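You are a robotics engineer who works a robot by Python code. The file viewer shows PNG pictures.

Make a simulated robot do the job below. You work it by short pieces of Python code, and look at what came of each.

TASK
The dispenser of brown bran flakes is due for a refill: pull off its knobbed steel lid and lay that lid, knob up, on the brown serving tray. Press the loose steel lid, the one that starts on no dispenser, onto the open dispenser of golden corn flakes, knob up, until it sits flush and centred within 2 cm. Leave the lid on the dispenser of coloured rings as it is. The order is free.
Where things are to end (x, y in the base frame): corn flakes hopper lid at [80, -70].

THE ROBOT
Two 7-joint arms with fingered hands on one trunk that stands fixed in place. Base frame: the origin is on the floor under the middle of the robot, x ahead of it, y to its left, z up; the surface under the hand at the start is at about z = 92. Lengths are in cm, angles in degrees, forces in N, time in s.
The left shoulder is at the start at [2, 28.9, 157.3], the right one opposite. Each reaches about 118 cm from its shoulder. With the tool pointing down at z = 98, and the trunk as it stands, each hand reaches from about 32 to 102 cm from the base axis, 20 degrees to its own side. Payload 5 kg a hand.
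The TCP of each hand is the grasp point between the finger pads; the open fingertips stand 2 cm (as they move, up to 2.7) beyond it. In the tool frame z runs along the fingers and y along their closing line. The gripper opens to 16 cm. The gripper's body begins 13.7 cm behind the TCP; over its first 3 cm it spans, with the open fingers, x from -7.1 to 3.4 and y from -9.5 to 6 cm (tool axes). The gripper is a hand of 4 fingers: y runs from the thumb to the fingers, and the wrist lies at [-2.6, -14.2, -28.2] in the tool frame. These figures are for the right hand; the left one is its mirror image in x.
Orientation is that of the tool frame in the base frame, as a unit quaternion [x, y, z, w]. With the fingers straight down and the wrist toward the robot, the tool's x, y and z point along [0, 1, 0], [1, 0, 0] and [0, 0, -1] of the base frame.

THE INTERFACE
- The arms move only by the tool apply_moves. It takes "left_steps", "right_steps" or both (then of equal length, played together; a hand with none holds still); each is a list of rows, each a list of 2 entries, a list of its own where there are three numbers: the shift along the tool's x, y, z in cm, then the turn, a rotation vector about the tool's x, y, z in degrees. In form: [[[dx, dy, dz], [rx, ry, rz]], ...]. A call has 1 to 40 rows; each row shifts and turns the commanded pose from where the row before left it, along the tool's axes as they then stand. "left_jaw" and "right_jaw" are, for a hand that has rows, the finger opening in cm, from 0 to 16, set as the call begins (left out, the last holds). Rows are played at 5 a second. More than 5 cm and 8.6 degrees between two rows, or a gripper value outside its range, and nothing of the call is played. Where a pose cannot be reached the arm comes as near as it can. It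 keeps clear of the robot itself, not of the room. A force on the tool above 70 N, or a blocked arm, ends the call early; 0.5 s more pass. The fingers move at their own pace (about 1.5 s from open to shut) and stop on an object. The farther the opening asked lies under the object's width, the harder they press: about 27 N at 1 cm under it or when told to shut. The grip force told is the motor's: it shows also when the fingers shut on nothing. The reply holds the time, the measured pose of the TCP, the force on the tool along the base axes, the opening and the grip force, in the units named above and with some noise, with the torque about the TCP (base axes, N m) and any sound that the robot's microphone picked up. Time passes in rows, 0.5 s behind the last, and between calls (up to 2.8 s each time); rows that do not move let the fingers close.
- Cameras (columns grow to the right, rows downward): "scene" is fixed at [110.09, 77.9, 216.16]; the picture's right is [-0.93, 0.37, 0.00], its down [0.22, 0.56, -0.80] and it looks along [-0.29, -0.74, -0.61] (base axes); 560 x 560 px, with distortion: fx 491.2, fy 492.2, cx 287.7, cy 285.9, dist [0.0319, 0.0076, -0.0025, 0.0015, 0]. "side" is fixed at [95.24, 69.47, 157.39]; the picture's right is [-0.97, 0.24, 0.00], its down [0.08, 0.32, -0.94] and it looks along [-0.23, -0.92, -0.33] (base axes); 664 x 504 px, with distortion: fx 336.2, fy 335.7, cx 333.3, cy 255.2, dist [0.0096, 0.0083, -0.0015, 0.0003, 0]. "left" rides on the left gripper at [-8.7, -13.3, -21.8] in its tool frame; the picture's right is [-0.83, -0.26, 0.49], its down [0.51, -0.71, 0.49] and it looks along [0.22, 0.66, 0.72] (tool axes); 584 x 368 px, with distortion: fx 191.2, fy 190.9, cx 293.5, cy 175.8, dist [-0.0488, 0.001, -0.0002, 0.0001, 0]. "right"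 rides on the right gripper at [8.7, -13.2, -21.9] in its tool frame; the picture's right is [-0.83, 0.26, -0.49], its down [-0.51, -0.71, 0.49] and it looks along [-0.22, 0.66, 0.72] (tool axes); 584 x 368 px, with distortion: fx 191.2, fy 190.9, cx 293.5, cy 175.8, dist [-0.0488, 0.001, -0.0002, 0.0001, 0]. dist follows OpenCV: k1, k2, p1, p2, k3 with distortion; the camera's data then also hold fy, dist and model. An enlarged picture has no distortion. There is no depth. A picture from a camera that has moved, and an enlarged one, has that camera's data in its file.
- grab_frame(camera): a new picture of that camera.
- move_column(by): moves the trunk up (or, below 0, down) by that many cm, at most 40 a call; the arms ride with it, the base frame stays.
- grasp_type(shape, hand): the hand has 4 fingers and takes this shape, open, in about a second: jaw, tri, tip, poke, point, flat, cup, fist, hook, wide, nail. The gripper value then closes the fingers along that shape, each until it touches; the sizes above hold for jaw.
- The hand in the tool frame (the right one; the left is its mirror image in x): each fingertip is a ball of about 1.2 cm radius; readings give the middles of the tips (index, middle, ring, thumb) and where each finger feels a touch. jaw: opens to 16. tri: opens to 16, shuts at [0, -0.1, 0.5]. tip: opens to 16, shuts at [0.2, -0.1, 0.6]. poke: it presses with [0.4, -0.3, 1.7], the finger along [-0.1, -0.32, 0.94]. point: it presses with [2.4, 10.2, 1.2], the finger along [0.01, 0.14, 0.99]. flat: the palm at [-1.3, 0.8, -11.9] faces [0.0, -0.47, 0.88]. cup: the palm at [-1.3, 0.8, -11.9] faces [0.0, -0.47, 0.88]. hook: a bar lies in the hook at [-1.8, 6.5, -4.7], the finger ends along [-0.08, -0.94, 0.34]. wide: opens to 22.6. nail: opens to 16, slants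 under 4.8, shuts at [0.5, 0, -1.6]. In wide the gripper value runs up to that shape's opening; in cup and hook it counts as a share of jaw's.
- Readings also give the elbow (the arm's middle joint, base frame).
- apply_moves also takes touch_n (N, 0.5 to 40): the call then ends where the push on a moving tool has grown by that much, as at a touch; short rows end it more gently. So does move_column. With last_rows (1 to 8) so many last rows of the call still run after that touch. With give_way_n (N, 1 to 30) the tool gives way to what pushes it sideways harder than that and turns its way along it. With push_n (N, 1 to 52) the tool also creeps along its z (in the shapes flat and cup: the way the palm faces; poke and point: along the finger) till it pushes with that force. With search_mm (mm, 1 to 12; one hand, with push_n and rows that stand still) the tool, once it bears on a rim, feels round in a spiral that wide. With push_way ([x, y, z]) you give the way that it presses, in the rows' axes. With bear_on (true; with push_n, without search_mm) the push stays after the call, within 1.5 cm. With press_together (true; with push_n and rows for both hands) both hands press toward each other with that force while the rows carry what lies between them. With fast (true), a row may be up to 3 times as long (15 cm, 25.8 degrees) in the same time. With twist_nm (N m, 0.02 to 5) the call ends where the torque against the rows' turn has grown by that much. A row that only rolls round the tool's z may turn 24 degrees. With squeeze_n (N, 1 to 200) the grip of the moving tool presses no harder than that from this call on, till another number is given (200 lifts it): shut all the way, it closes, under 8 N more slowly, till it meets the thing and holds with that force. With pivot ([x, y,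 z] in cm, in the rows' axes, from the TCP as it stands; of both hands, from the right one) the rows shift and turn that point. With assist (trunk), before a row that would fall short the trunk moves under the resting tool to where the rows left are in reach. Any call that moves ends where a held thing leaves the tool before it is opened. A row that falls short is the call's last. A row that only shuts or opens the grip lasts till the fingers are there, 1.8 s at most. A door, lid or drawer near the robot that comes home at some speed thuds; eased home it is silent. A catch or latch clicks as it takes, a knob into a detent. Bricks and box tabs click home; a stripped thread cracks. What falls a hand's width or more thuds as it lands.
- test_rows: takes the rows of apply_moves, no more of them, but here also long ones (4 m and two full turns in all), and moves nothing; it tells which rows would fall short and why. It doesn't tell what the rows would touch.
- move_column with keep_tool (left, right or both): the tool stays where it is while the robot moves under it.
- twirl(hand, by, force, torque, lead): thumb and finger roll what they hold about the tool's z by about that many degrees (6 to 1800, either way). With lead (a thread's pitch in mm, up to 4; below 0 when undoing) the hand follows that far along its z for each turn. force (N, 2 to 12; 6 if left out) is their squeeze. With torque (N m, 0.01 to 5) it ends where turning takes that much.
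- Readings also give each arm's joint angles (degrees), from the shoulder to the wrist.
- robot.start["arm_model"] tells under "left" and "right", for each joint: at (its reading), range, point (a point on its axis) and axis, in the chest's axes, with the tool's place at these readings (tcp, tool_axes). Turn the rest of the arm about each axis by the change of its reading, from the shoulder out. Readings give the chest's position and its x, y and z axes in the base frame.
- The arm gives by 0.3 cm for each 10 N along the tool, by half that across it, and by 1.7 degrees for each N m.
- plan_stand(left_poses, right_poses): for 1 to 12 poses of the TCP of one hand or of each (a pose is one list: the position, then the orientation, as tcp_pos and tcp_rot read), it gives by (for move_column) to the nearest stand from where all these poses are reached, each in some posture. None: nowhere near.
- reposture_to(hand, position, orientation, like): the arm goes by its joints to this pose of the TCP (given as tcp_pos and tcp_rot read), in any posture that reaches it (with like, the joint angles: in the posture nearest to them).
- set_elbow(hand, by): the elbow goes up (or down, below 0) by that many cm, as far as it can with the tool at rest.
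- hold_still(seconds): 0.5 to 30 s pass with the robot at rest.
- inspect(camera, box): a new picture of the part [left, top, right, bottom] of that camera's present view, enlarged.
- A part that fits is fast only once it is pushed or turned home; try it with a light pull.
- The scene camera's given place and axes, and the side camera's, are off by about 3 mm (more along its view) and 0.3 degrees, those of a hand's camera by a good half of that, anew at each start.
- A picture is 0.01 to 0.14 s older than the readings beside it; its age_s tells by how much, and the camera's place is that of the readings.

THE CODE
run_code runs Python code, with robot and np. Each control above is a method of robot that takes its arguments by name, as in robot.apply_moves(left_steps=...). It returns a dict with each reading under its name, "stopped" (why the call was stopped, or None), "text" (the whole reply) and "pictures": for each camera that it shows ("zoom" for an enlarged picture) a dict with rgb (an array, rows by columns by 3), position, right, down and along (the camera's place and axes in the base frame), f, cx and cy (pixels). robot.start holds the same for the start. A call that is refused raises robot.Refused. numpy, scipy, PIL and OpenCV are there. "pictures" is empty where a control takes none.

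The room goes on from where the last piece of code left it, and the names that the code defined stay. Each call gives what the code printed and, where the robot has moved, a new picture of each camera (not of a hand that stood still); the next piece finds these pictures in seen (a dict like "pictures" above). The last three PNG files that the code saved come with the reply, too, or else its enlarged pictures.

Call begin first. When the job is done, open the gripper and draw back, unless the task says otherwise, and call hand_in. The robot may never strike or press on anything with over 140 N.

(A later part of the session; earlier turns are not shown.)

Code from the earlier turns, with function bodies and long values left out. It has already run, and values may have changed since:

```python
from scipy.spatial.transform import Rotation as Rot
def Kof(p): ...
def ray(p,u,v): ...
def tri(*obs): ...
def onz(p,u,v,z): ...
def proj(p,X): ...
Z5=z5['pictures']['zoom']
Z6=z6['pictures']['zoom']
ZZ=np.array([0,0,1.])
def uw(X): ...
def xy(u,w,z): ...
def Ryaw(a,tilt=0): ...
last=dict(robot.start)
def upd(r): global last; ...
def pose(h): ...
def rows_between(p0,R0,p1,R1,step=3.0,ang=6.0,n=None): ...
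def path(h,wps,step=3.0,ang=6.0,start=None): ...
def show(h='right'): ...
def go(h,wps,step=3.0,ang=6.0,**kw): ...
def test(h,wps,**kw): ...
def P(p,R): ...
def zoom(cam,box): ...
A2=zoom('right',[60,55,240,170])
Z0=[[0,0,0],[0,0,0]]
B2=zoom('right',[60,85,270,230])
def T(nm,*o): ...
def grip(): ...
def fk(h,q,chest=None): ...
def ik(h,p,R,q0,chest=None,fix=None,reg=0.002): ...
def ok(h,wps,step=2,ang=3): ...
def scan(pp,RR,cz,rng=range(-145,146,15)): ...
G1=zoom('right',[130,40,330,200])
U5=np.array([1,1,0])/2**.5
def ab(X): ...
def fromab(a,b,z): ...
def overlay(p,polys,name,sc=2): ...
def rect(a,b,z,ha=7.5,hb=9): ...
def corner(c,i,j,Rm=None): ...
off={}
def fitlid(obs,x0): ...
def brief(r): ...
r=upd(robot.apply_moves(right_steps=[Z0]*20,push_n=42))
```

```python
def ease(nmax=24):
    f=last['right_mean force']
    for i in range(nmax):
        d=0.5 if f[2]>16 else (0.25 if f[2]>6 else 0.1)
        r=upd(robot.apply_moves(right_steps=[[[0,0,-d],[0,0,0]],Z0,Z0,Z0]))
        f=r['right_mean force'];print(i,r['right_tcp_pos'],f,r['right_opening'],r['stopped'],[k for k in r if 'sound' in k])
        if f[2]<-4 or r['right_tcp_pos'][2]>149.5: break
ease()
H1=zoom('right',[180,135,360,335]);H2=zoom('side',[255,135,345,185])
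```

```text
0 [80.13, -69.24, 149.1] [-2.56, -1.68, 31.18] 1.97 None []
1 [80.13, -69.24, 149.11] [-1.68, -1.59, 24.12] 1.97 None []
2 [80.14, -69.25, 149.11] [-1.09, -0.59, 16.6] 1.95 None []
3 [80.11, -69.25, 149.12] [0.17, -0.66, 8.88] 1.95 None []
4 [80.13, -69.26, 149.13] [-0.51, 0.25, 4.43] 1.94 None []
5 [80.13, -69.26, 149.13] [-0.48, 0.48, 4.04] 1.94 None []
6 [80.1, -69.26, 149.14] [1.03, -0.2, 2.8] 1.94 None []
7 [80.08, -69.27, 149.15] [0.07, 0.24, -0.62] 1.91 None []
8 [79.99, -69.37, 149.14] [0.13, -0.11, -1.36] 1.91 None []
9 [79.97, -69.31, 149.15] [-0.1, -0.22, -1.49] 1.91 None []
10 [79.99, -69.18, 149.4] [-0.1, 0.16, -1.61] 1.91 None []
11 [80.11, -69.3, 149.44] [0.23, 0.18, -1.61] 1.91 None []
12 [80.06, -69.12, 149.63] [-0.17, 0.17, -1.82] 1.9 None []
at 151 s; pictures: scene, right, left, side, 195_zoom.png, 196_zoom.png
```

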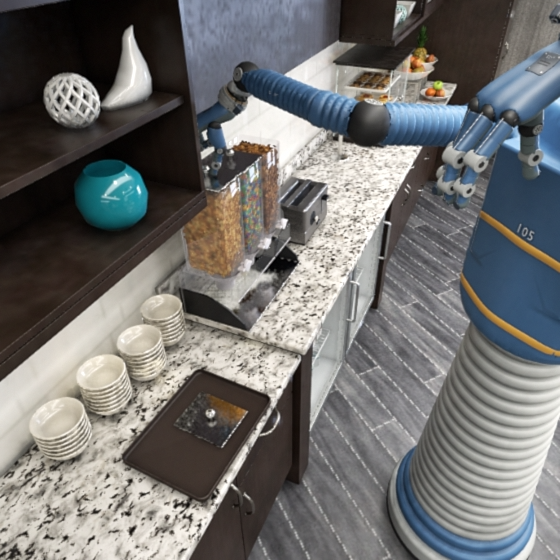

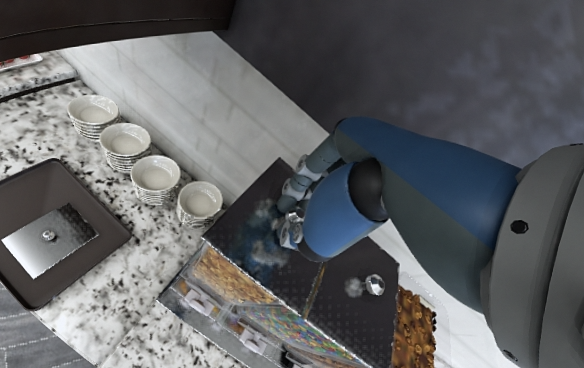

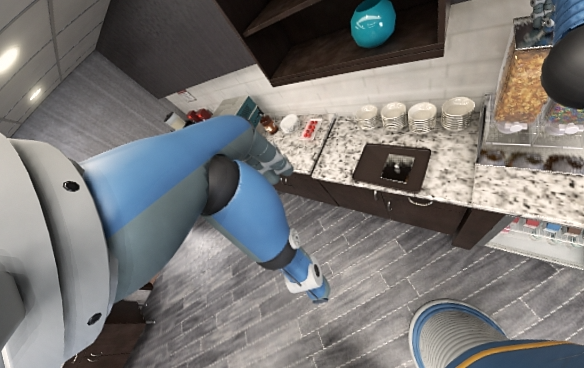

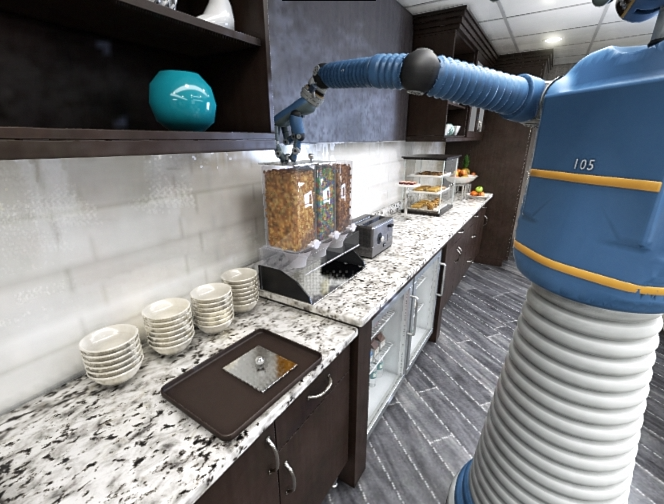

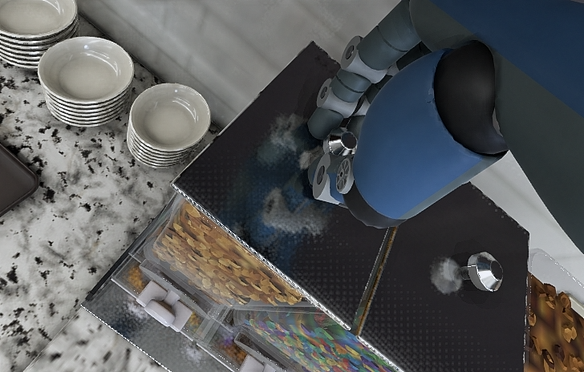

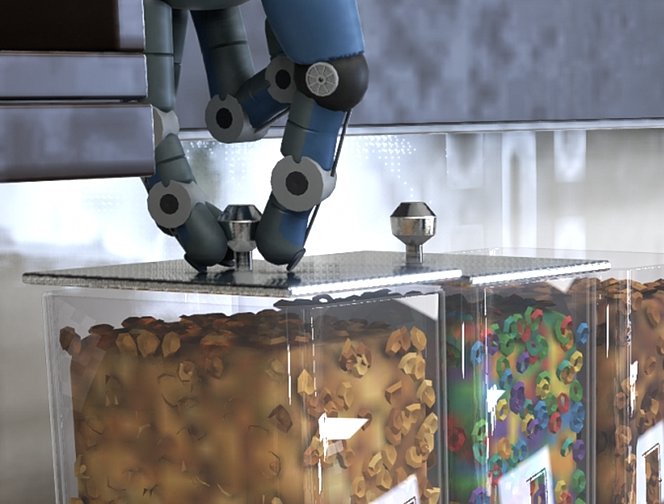

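```python
# rim edge points (outer edge), side: 'a+','a-','b+','b-'
ed=[(B2,'a+',[(60,83),(120,53),(180,24)]),(B2,'b+',[(264,32),(302,54),(340,77)]),(B2,'b-',[(25,146),(85,174),(143,200),(190,221)]),
    (A2,'a+',[(40,78),(110,57),(190,32)]),(A2,'b+',[(263,45),(316,78),(369,111)]),(A2,'b-',[(29,129),(86,160),(144,191),(200,222)]),
    (Z6,'b+',[(205,104),(300,81),(392,61)]),(Z6,'b-',[(200,226),(300,213),(420,198)]),(Z6,'a-',[(446,80),(455,120),(464,160)]),(Z6,'a+',[(166,135),(165,165)]),
    (G1,'a+',[(300,155),(345,135)]),(G1,'b+',[(385,143),(425,175)]),(G1,'b-',[(300,192),(340,224),(365,245)])]
for z in (146.3,146.55,146.8):
    print(z)
    for p,s,pts in ed:
        c=np.array([ab(onz(p,*q,z)) for q in pts]);print('  ',s,c[:,0 if s[0]=='a' else 1].round(2),end='')
    print()
print('rings knob',ab(onz(H1,492,270,150.7)))
overlay(G1,[(rect(7.6,105.6,146.55,7.25,8.8),(255,0,0))],'o1.png')
overlay(Z5,[(rect(7.6,105.6,146.55,7.25,8.8),(255,0,0)),(rect(-8.4,105.6,147),(0,255,0))],'o2.png')
```

```text
146.3
   a+ [15.23 15.32 15.36]   b+ [114.82 114.82 114.72]   b- [96.67 96.67 96.73 96.78]   a+ [15.67 15.6  15.58]   b+ [114.73 114.7  114.68]   b- [96.76 96.72 96.71 96.63]   b+ [114.45 114.61 114.42]   b- [96.82 96.82 96.75]   a- [0.2  0.21 0.22]   a+ [15.22 15.15]   a+ [15.09 15.06]   b+ [114.77 115.47]   b- [97.22 97.54 97.63]
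146.55
   a+ [15.02 15.11 15.14]   b+ [114.6  114.61 114.51]   b- [96.58 96.58 96.64 96.69]   a+ [15.41 15.33 15.32]   b+ [114.46 114.44 114.41]   b- [96.61 96.57 96.57 96.49]   b+ [114.04 114.2  114.02]   b- [96.51 96.51 96.45]   a- [0.33 0.35 0.36]   a+ [15.27 15.2 ]   a+ [14.92 14.9 ]   b+ [114.4  115.09]   b- [96.98 97.3  97.38]
146.8
   a+ [14.81 14.9  14.93]   b+ [114.39 114.39 114.29]   b- [96.49 96.49 96.55 96.6 ]   a+ [15.14 15.07 15.05]   b+ [114.2  114.18 114.15]   b- [96.47 96.43 96.42 96.34]   b+ [113.64 113.8  113.61]   b- [96.21 96.21 96.14]   a- [0.47 0.48 0.49]   a+ [15.32 15.25]   a+ [14.76 14.74]   b+ [114.02 114.71]   b- [96.73 97.05 97.14]
rings knob [ -7.73 105.11 150.7 ]
at 151 s; pictures: o1.png, o2.png
```

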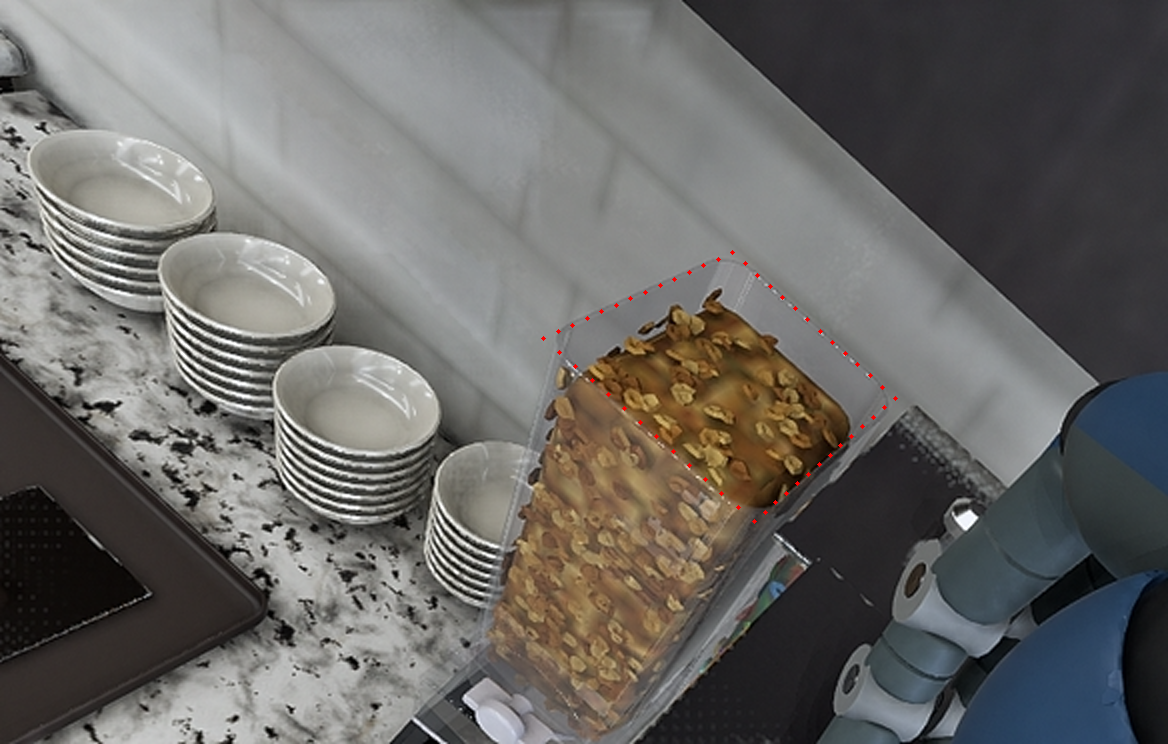

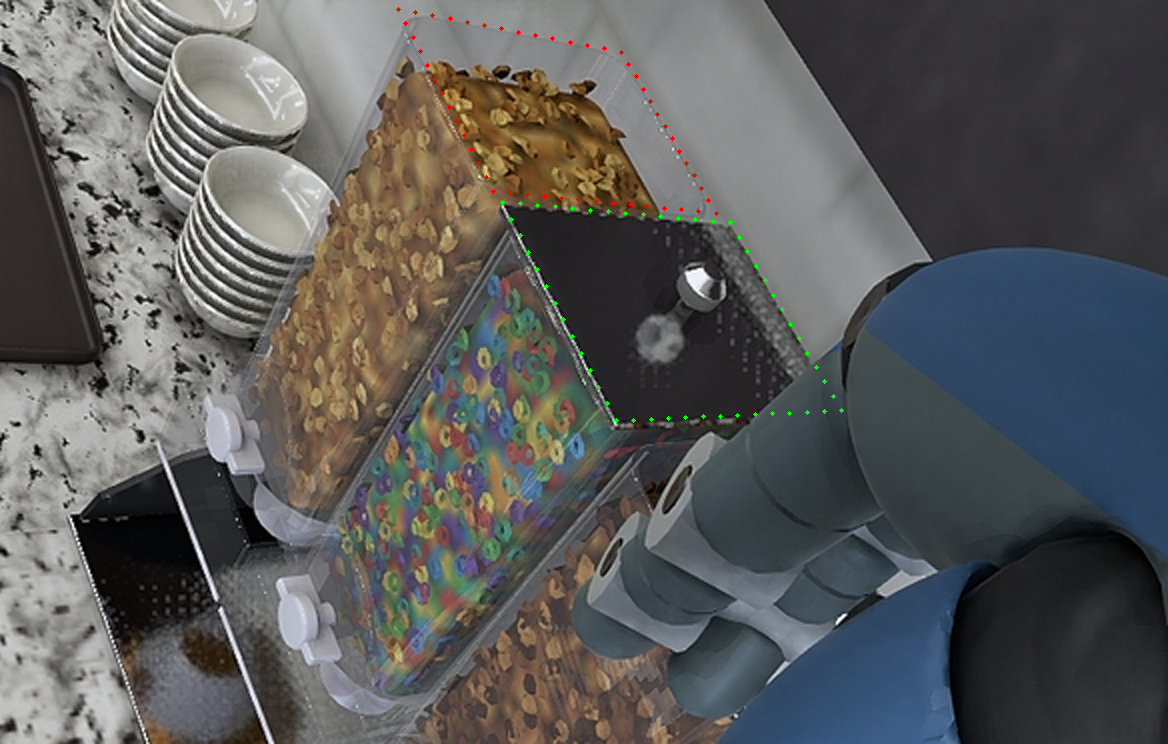

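```python
def trial(a,b,F=28):
    p,R=pose('right')
    q=fromab(a,b,149.6)
    r=upd(robot.apply_moves(right_steps=rows_between(p,R,q,R,n=3)+[Z0]*2))
    r=upd(robot.apply_moves(right_steps=[[[0,0,0.12],[0,0,0]]]*8,touch_n=3))
    r=upd(robot.apply_moves(right_steps=[Z0]*14,push_n=F))
    print('pressed at',ab(r['right_tcp_pos']),r['right_ft_force'],r['right_opening'],[l for l in r['text'].split('\n') if not l.startswith(('left','right','chest','trunk','time'))])
    f=r['right_ft_force']
    for i in range(22):
        d=0.5 if f[2]>14 else (0.25 if f[2]>5 else 0.12)
        r=upd(robot.apply_moves(right_steps=[[[0,0,-d],[0,0,0]],Z0,Z0,Z0]));f=r['right_mean force']
        if f[2]<-4 or r['right_tcp_pos'][2]>149.45: break
    print('  pull',ab(r['right_tcp_pos']),f,r['right_opening']);return f[2]<-4
for a,b in [(7.25,105.9),(7.2,105.3),(7.75,105.95)]:
    held=trial(a,b)
    if held: break
H1=zoom('right',[180,135,360,335]);H2=zoom('side',[255,135,345,185])
```

```text
pressed at [  7.16 105.95 149.02] [-0.3, -2.5, 26.6] 1.85 []
  pull [  7.1  106.01 149.54] [-0.14, 0.05, -1.36] 1.88
pressed at [  7.16 105.23 149.14] [-1.2, -2.4, 26.1] 1.82 []
  pull [  7.18 105.35 149.56] [0.36, -0.16, -1.45] 1.82
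pressed at [  7.8  105.88 149.09] [-1.6, -1.2, 27.5] 1.75 []
  pull [  7.89 105.81 149.49] [-0.42, 0.49, -1.42] 1.68
at 193 s; pictures: scene, right, side, 234_zoom.png, 235_zoom.png
```

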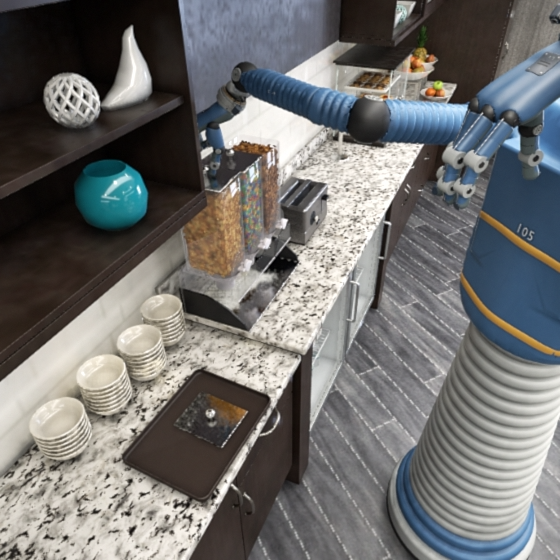

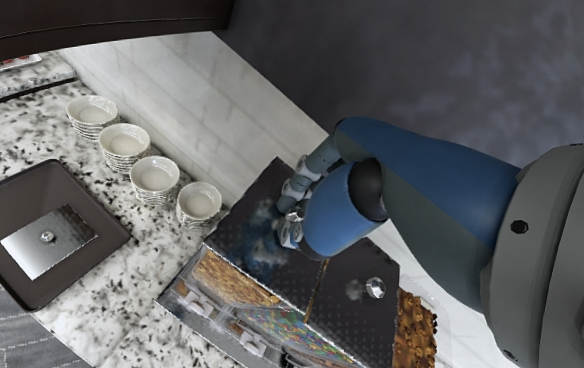

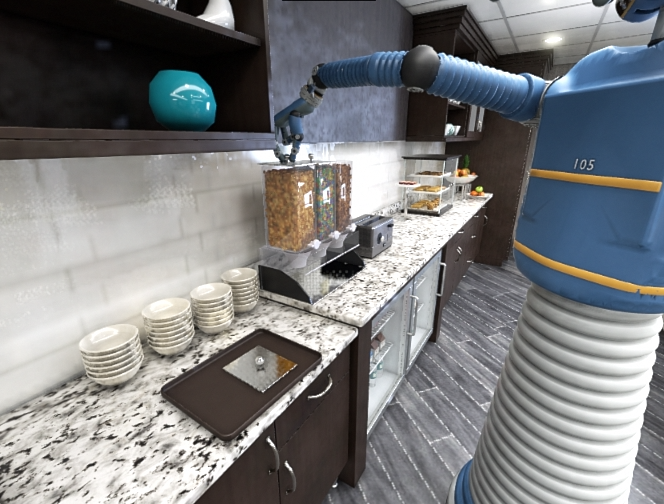

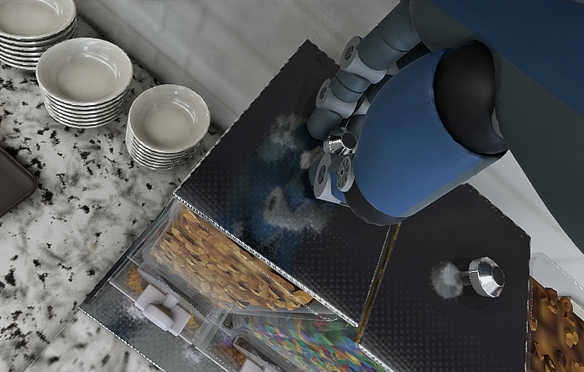

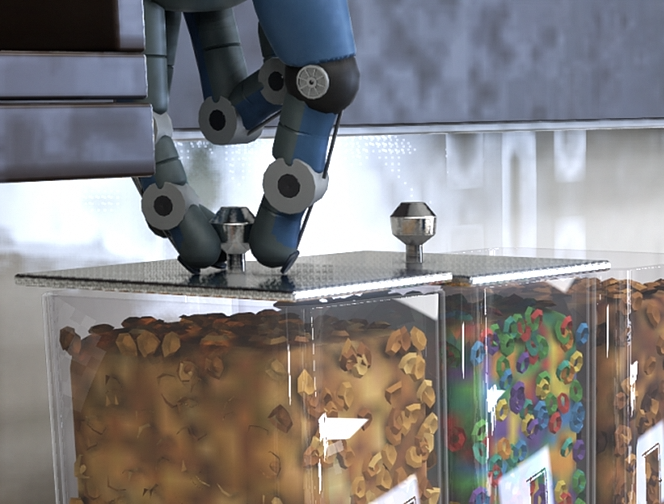

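```python
show();grip()
obs=[(H1,off['H1'],(1,1),(307,39)),(H1,off['H1'],(1,-1),(174,194)),(H1,off['H1'],(-1,-1),(357,326)),
     (H2,off['H2'],(1,1),(15,276)),(H2,off['H2'],(1,-1),(295,293)),(H2,off['H2'],(-1,-1),(452,275))]
x=fitlid(obs,[7.5,105.6,147.3,0,0,0]);print(ab(last['right_tcp_pos']))
```

```text
right t 192.6 p [ 80.4  -69.24 149.49] uw [  9.74 105.66 149.49] yaw -32.4 z [-0.001, -0.007, -1.0] F [-0.2, -0.2, -1.9] T [0.0, 0.05, -0.01] open 1.68 grip 14.9 stopped None
   joints [101.1, -6.4, -88.9, 72.5, -78.1, 62.8, 141.1] elbow [46.07, -27.63, 175.44] uw [ 13.95  51.88 175.44]
   tips [[1.58, 1.75, 0.55], [-1.51, 2.26, 0.49], [-4.51, -0.61, -10.29], [-0.06, -1.99, 0.39]] touch [[0.82, 1.21, 0.51], [-1.01, 1.5, 0.45], None, [-0.06, -0.82, 0.36]] meanF [-0.42, 0.49, -1.42]
a,b,z, rot a,b,z [  7.59 106.05 147.31  -0.57   0.28   2.45] res [ 0.1 -1.6 -0.2 -1.5 -0.  -2.4  1.4  0.4  1.   0.2  2.  -0.1]
[  7.89 105.81 149.49]
at 193 s; pictures: none, as the robot has not moved
```

```python
p,R=pose('right')
q=fromab(7.8,105.45,149.65);R1=Rot.from_rotvec(np.radians(-2.3*ZZ+0.4*U5))*R
r=upd(robot.apply_moves(right_steps=rows_between(p,R,q,R1,n=4)+[Z0]*3));print(ab(r['right_tcp_pos']))
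r=upd(robot.apply_moves(right_steps=[[[0,0,0.12],[0,0,0]]]*9,touch_n=3));show();print(ab(r['right_tcp_pos']))
H1=zoom('right',[180,135,360,335]);H2=zoom('side',[255,135,345,185]);H3=zoom('scene',[165,115,275,225])
```

```text
[  7.69 105.55 149.69]
right t 196.1 p [ 80.09 -69.33 149.21] uw [  9.45 105.51 149.21] yaw -34.2 z [-0.004, -0.002, -1.0] F [0.1, -0.7, -1.4] T [0.06, 0.01, 0.02] open 1.68 grip 14.5 stopped stopped in row 7 (right hand): the force on the tool changed by as much as was asked; the commanded pose now lies on the row's line, as far along as the tool got
   joints [100.8, -7.1, -89.0, 73.3, -78.8, 62.4, 143.1] elbow [45.92, -27.04, 174.87] uw [ 14.25  51.35 174.87]
[  7.61 105.66 149.21]
at 196 s; pictures: scene, right, side, 239_zoom.png, 240_zoom.png, 241_zoom.png
```

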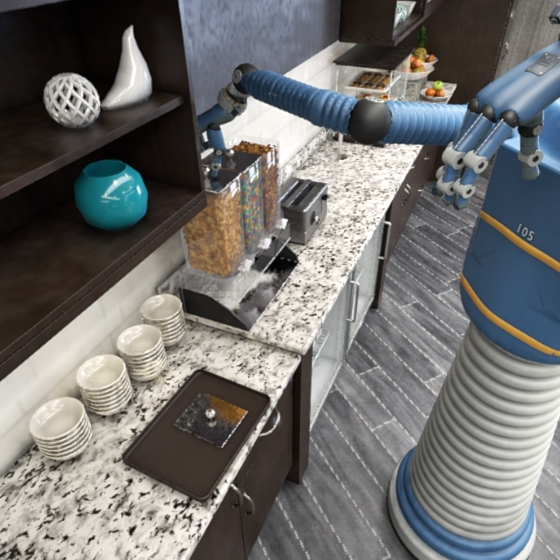

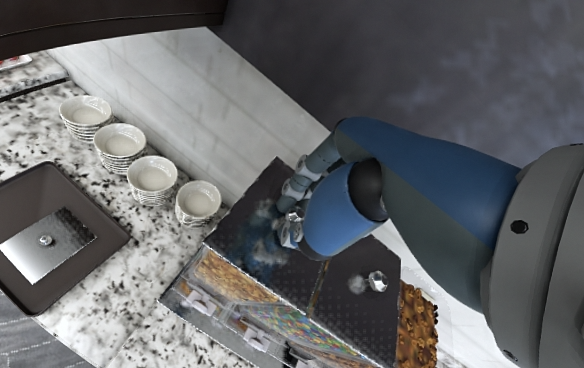

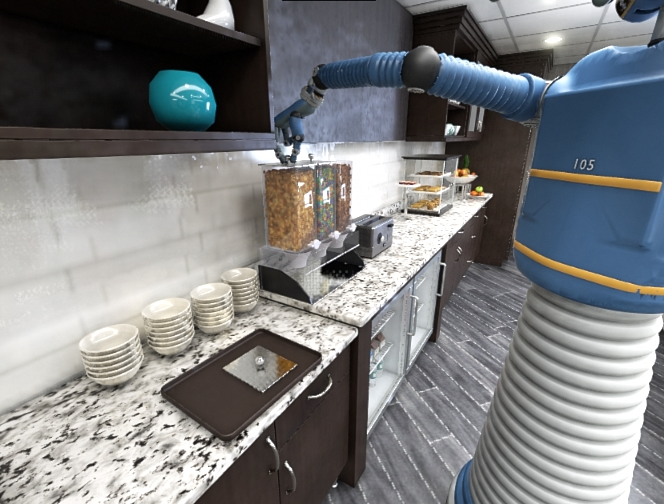

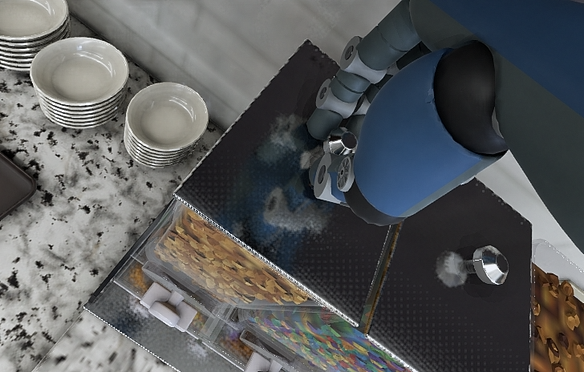

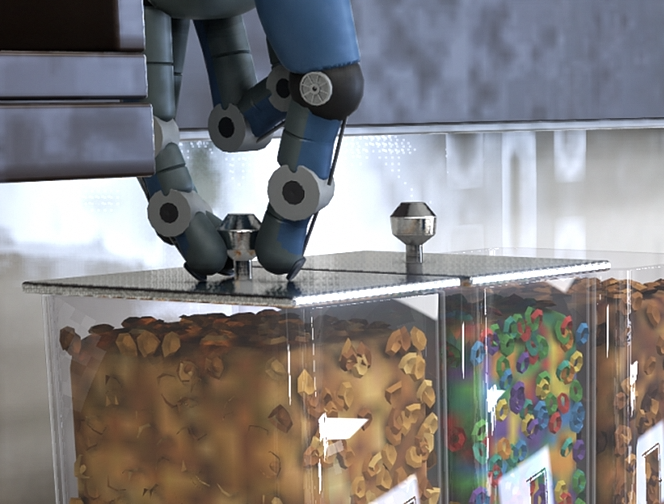

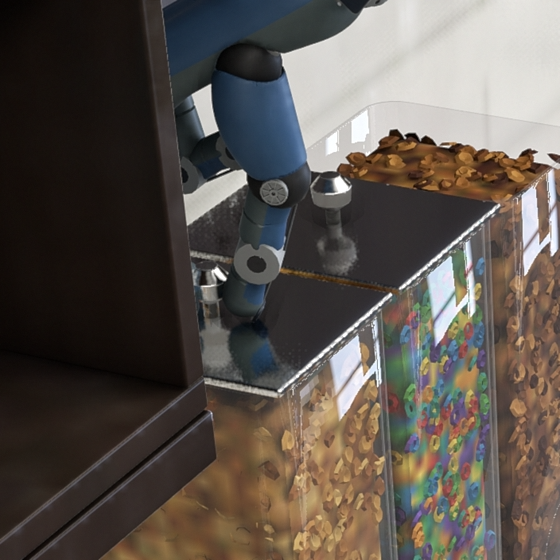

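```python
r=upd(robot.apply_moves(right_steps=[Z0]*10,push_n=15));print(ab(r['right_tcp_pos']),r['right_ft_force'])
f=r['right_ft_force']
for i in range(10):
    if f[2]<1.5: break
    r=upd(robot.apply_moves(right_steps=[[[0,0,-min(0.4,max(0.1,f[2]*0.045))],[0,0,0]],Z0,Z0,Z0]));f=r['right_mean force']
print(ab(r['right_tcp_pos']),f)
r=upd(robot.apply_moves(right_steps=[Z0,[[0,0,-0.15],[0,0,0]],[[0,0,-0.15],[0,0,0]],Z0,Z0],right_jaw=5.5));show()
r=upd(robot.apply_moves(right_steps=[[[0,0,0.12],[0,0,0]]]*10,touch_n=3));show()
r=upd(robot.apply_moves(right_steps=[Z0]*18,push_n=32));brief(r)
r=upd(robot.apply_moves(right_steps=[[[0,0,-0.4],[0,0,0]]]*7+[[[0,0,-1.2],[0,0,0]]]*5));show()
H1=zoom('right',[170,135,370,335]);H2=zoom('side',[255,135,345,185]);H3=zoom('scene',[165,115,275,225])
```

```text
[  7.61 105.66 149.17] [-1.2, -1.1, 13.6]
[  7.61 105.66 149.18] [-0.73, -0.38, 0.6]
right t 204.4 p [ 80.02 -69.13 149.41] uw [  9.54 105.31 149.41] yaw -34.2 z [-0.001, -0.003, -1.0] F [-0.5, 0.3, 0.4] T [0.03, -0.04, 0.01] open 5.43 grip 0.2 stopped None
   joints [101.1, -7.2, -88.9, 73.4, -79.0, 62.2, 143.1] elbow [45.9, -26.85, 174.98] uw [ 14.37  51.2  174.98]
right t 206.0 p [ 80.12 -69.25 149.16] uw [  9.53 105.47 149.16] yaw -34.2 z [-0.004, -0.002, -1.0] F [0.2, -0.9, 1.1] T [0.08, 0.07, 0.01] open 5.28 grip 0.0 stopped stopped in row 5 (right hand): the force on the tool changed by as much as was asked; the commanded pose now lies on the row's line, as far along as the tool got
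   joints [101.0, -7.0, -88.8, 73.1, -79.2, 62.2, 143.3] elbow [46.0, -26.86, 175.38] uw [ 14.43  51.28 175.38]
time_s: 210.1
right_tcp_pos: [80.11, -69.24, 149.11]
right_tcp_rot: [0.884, 0.468, -0.002, -0.003]
right_ft_force: [0.0, -4.3, 34.3]
right_mean force: [-0.51, -2.61, 28.43]
right_ft_torque: [0.49, 0.28, 0.06]
right_opening: 5.41
right_grasp_force: 0.1
right_fingertips: [[1.56, 3.92, 0.56], [-1.45, 4.03, 0.63], [-4.47, -1.12, -8.72], [-0.01, -4.15, 0.48]]
right_touch: [[2.14, 3.98, 1.99], [-2.17, 3.59, 2.07], -, [0.62, -4.73, 2.14]]
right joints allow a turn about the tool's z of: [20.0, -70.0]
--
right t 213.0 p [ 80.15 -69.28 156.08] uw [  9.53 105.51 156.08] yaw -34.5 z [-0.005, -0.003, -1.0] F [0.0, 0.1, 0.2] T [0.03, 0.01, -0.03] open 5.46 grip 0.1 stopped None
   joints [105.5, -5.9, -90.8, 69.6, -84.3, 65.6, 146.8] elbow [45.04, -27.76, 178.7] uw [ 13.12  51.26 178.7 ]
at 213 s; pictures: scene, right, side, 252_zoom.png, 253_zoom.png, 254_zoom.png
```

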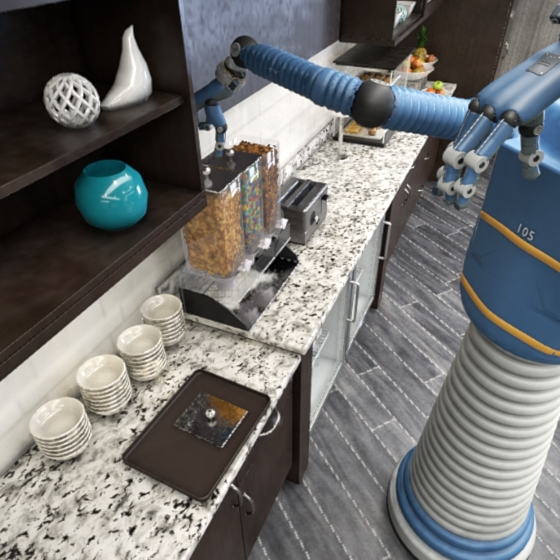

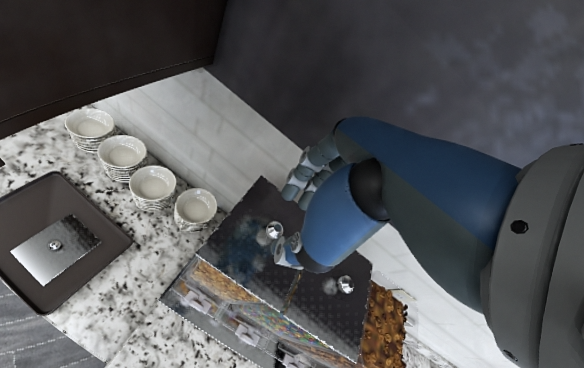

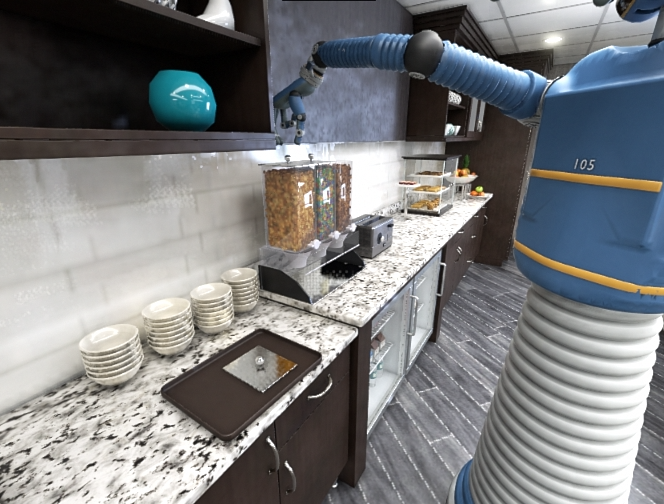

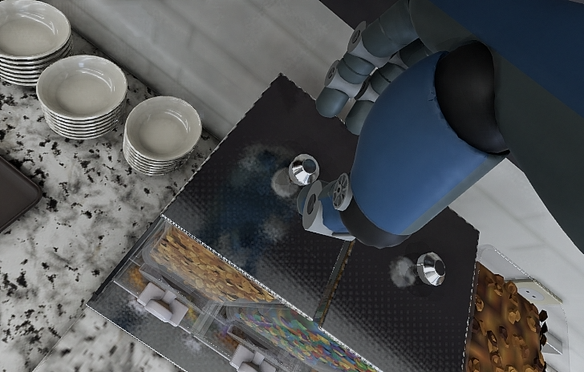

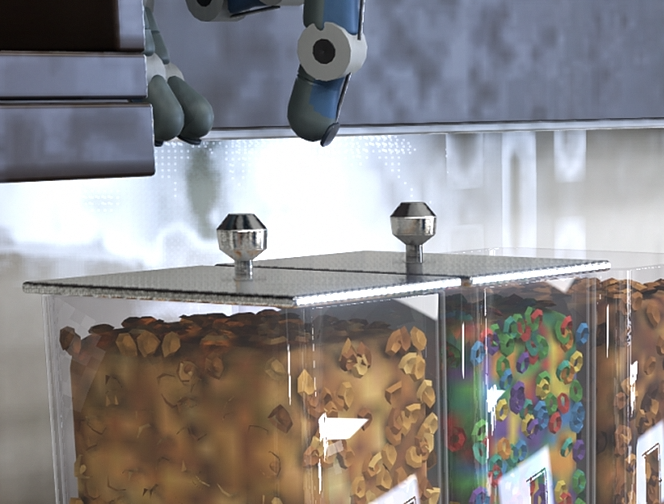

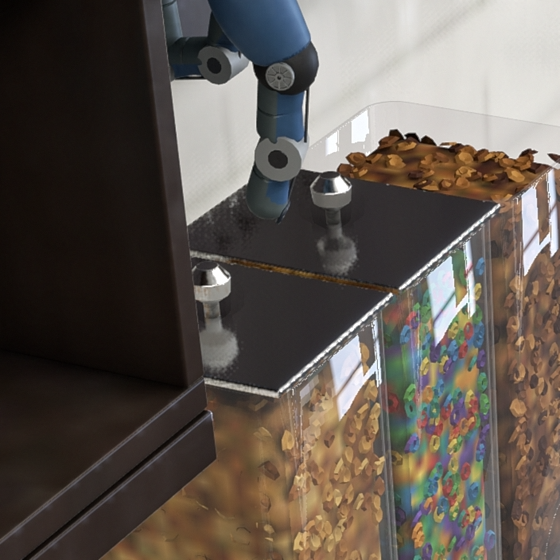

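```python
HF1,HF2=H1,H2
c=[(xy(5,98,162),Ryaw(-38)),(xy(-15,82,164),Ryaw(-46))]
if ok('right',c,2.5,4): r=go('right',c,step=2.5,ang=4)
r=upd(robot.apply_moves(right_steps=[Z0]*5,right_jaw=16))
r=upd(robot.hold_still(seconds=2));show()
J1=zoom('right',[120,80,300,230]);J2=zoom('side',[255,135,365,275]);J3=zoom('scene',[110,350,290,510])
```

```text
16 every row is in reach
right t 217.4 p [ 45.99 -69.3  163.94] uw [-15.06  81.8  163.94] yaw -45.8 z [0.003, -0.003, -1.0] F [0.0, 0.6, 0.7] T [0.02, -0.01, 0.0] open 5.46 grip 0.0 stopped None
   joints [118.3, -15.5, -100.8, 116.2, -89.9, 74.5, 118.0] elbow [40.44, -20.17, 187.74] uw [ 15.08  42.6  187.74]
right t 221.5 p [ 46.22 -69.47 163.96] uw [-15.01  82.08 163.96] yaw -45.8 z [0.003, -0.003, -1.0] F [0.0, -0.4, -0.1] T [0.0, 0.01, 0.02] open 15.39 grip 0.1 stopped None
   joints [118.3, -15.5, -100.8, 116.1, -89.9, 74.4, 118.0] elbow [40.34, -20.3, 188.13] uw [ 14.92  42.63 188.13]
at 222 s; pictures: scene, right, side, 260_zoom.png, 261_zoom.png, 262_zoom.png
```

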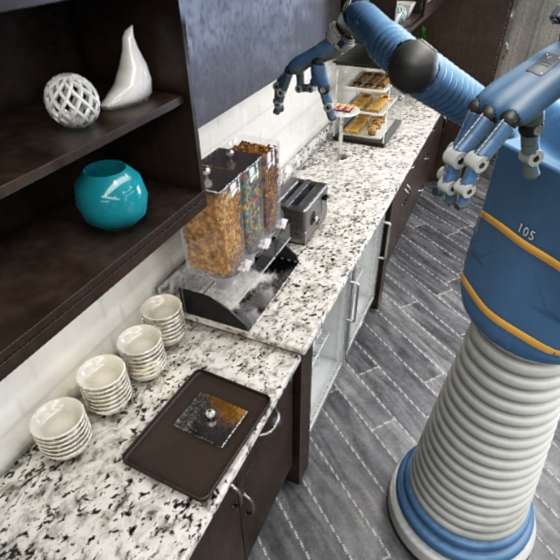

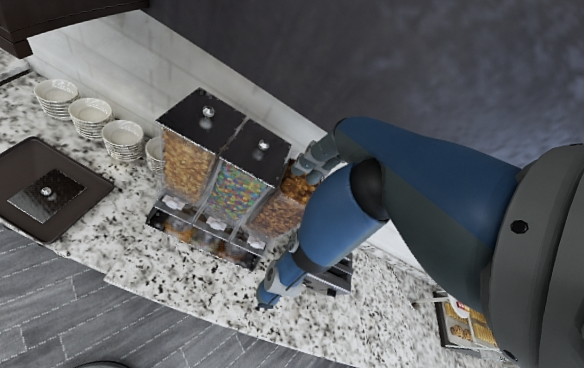

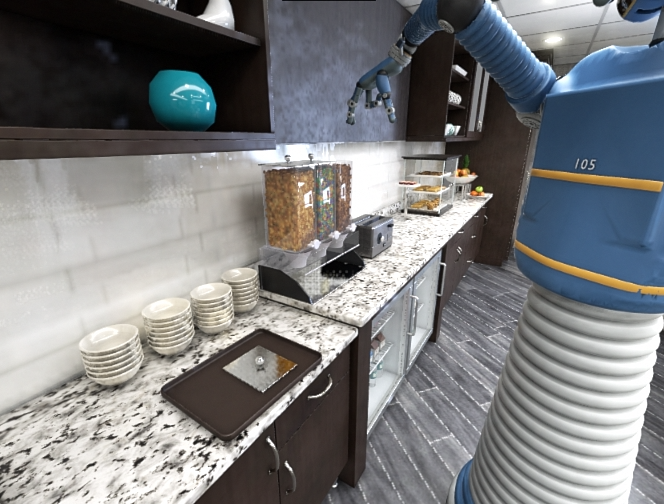

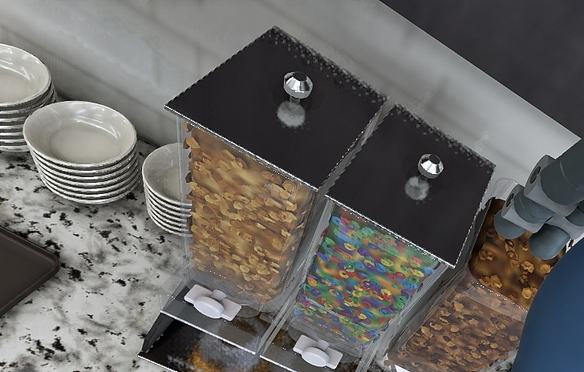

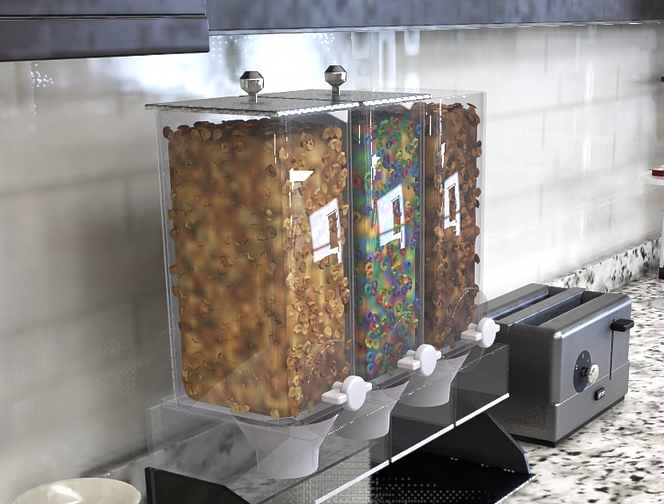

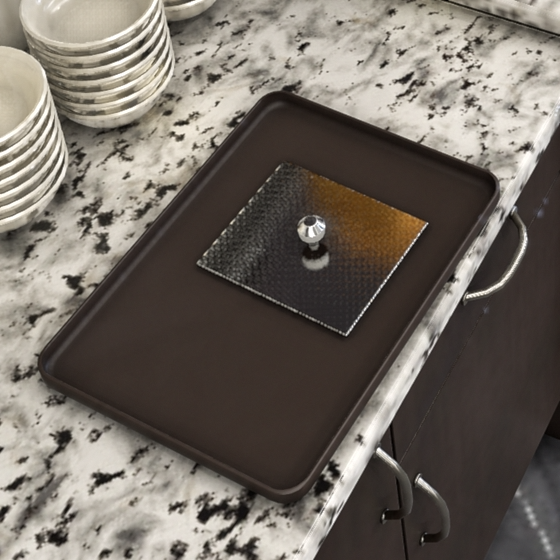

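```python
T('corn knob top',(HF1,308,166),(J1,299,77))
T('rings knob top',(HF1,436,268),(J1,434,159))
c=np.array([onz(J1,*q,147) for q in [(164,106),(275,25),(386,97),(317,190)]]);print('corn lid',c.mean(0))
c=np.array([onz(J1,*q,147) for q in [(326,195),(396,103),(496,166),(455,266)]]);print('rings lid',c.mean(0))
print('side heights',T('c',(HF1,308,166),(HF2,242-15.4,214+4.5))[2],T('r',(HF1,436,268),(HF2,413-15.4,202+4.5))[2])
```

```text
corn knob top [ 80.02 -69.25 150.45] uw [  9.45 105.4  150.45] [0.05, 0.05]
rings knob top [ 68.77 -80.47 150.36] uw [ -6.43 105.66 150.36] [0.2, 0.2]
corn lid [ 80.07 -69.24 147.  ]
rings lid [ 68.69 -80.65 147.  ]
c [ 80.03 -69.18 150.5 ] uw [  9.52 105.36 150.5 ] [0.04, 0.04]
r [ 68.85 -80.04 150.53] uw [ -6.08 105.4  150.53] [0.05, 0.05]
side heights 150.50465344517633 150.5317215850076
at 222 s; pictures: none, as the robot has not moved
```

Request:
hand_in()

```text
Handed in.
```

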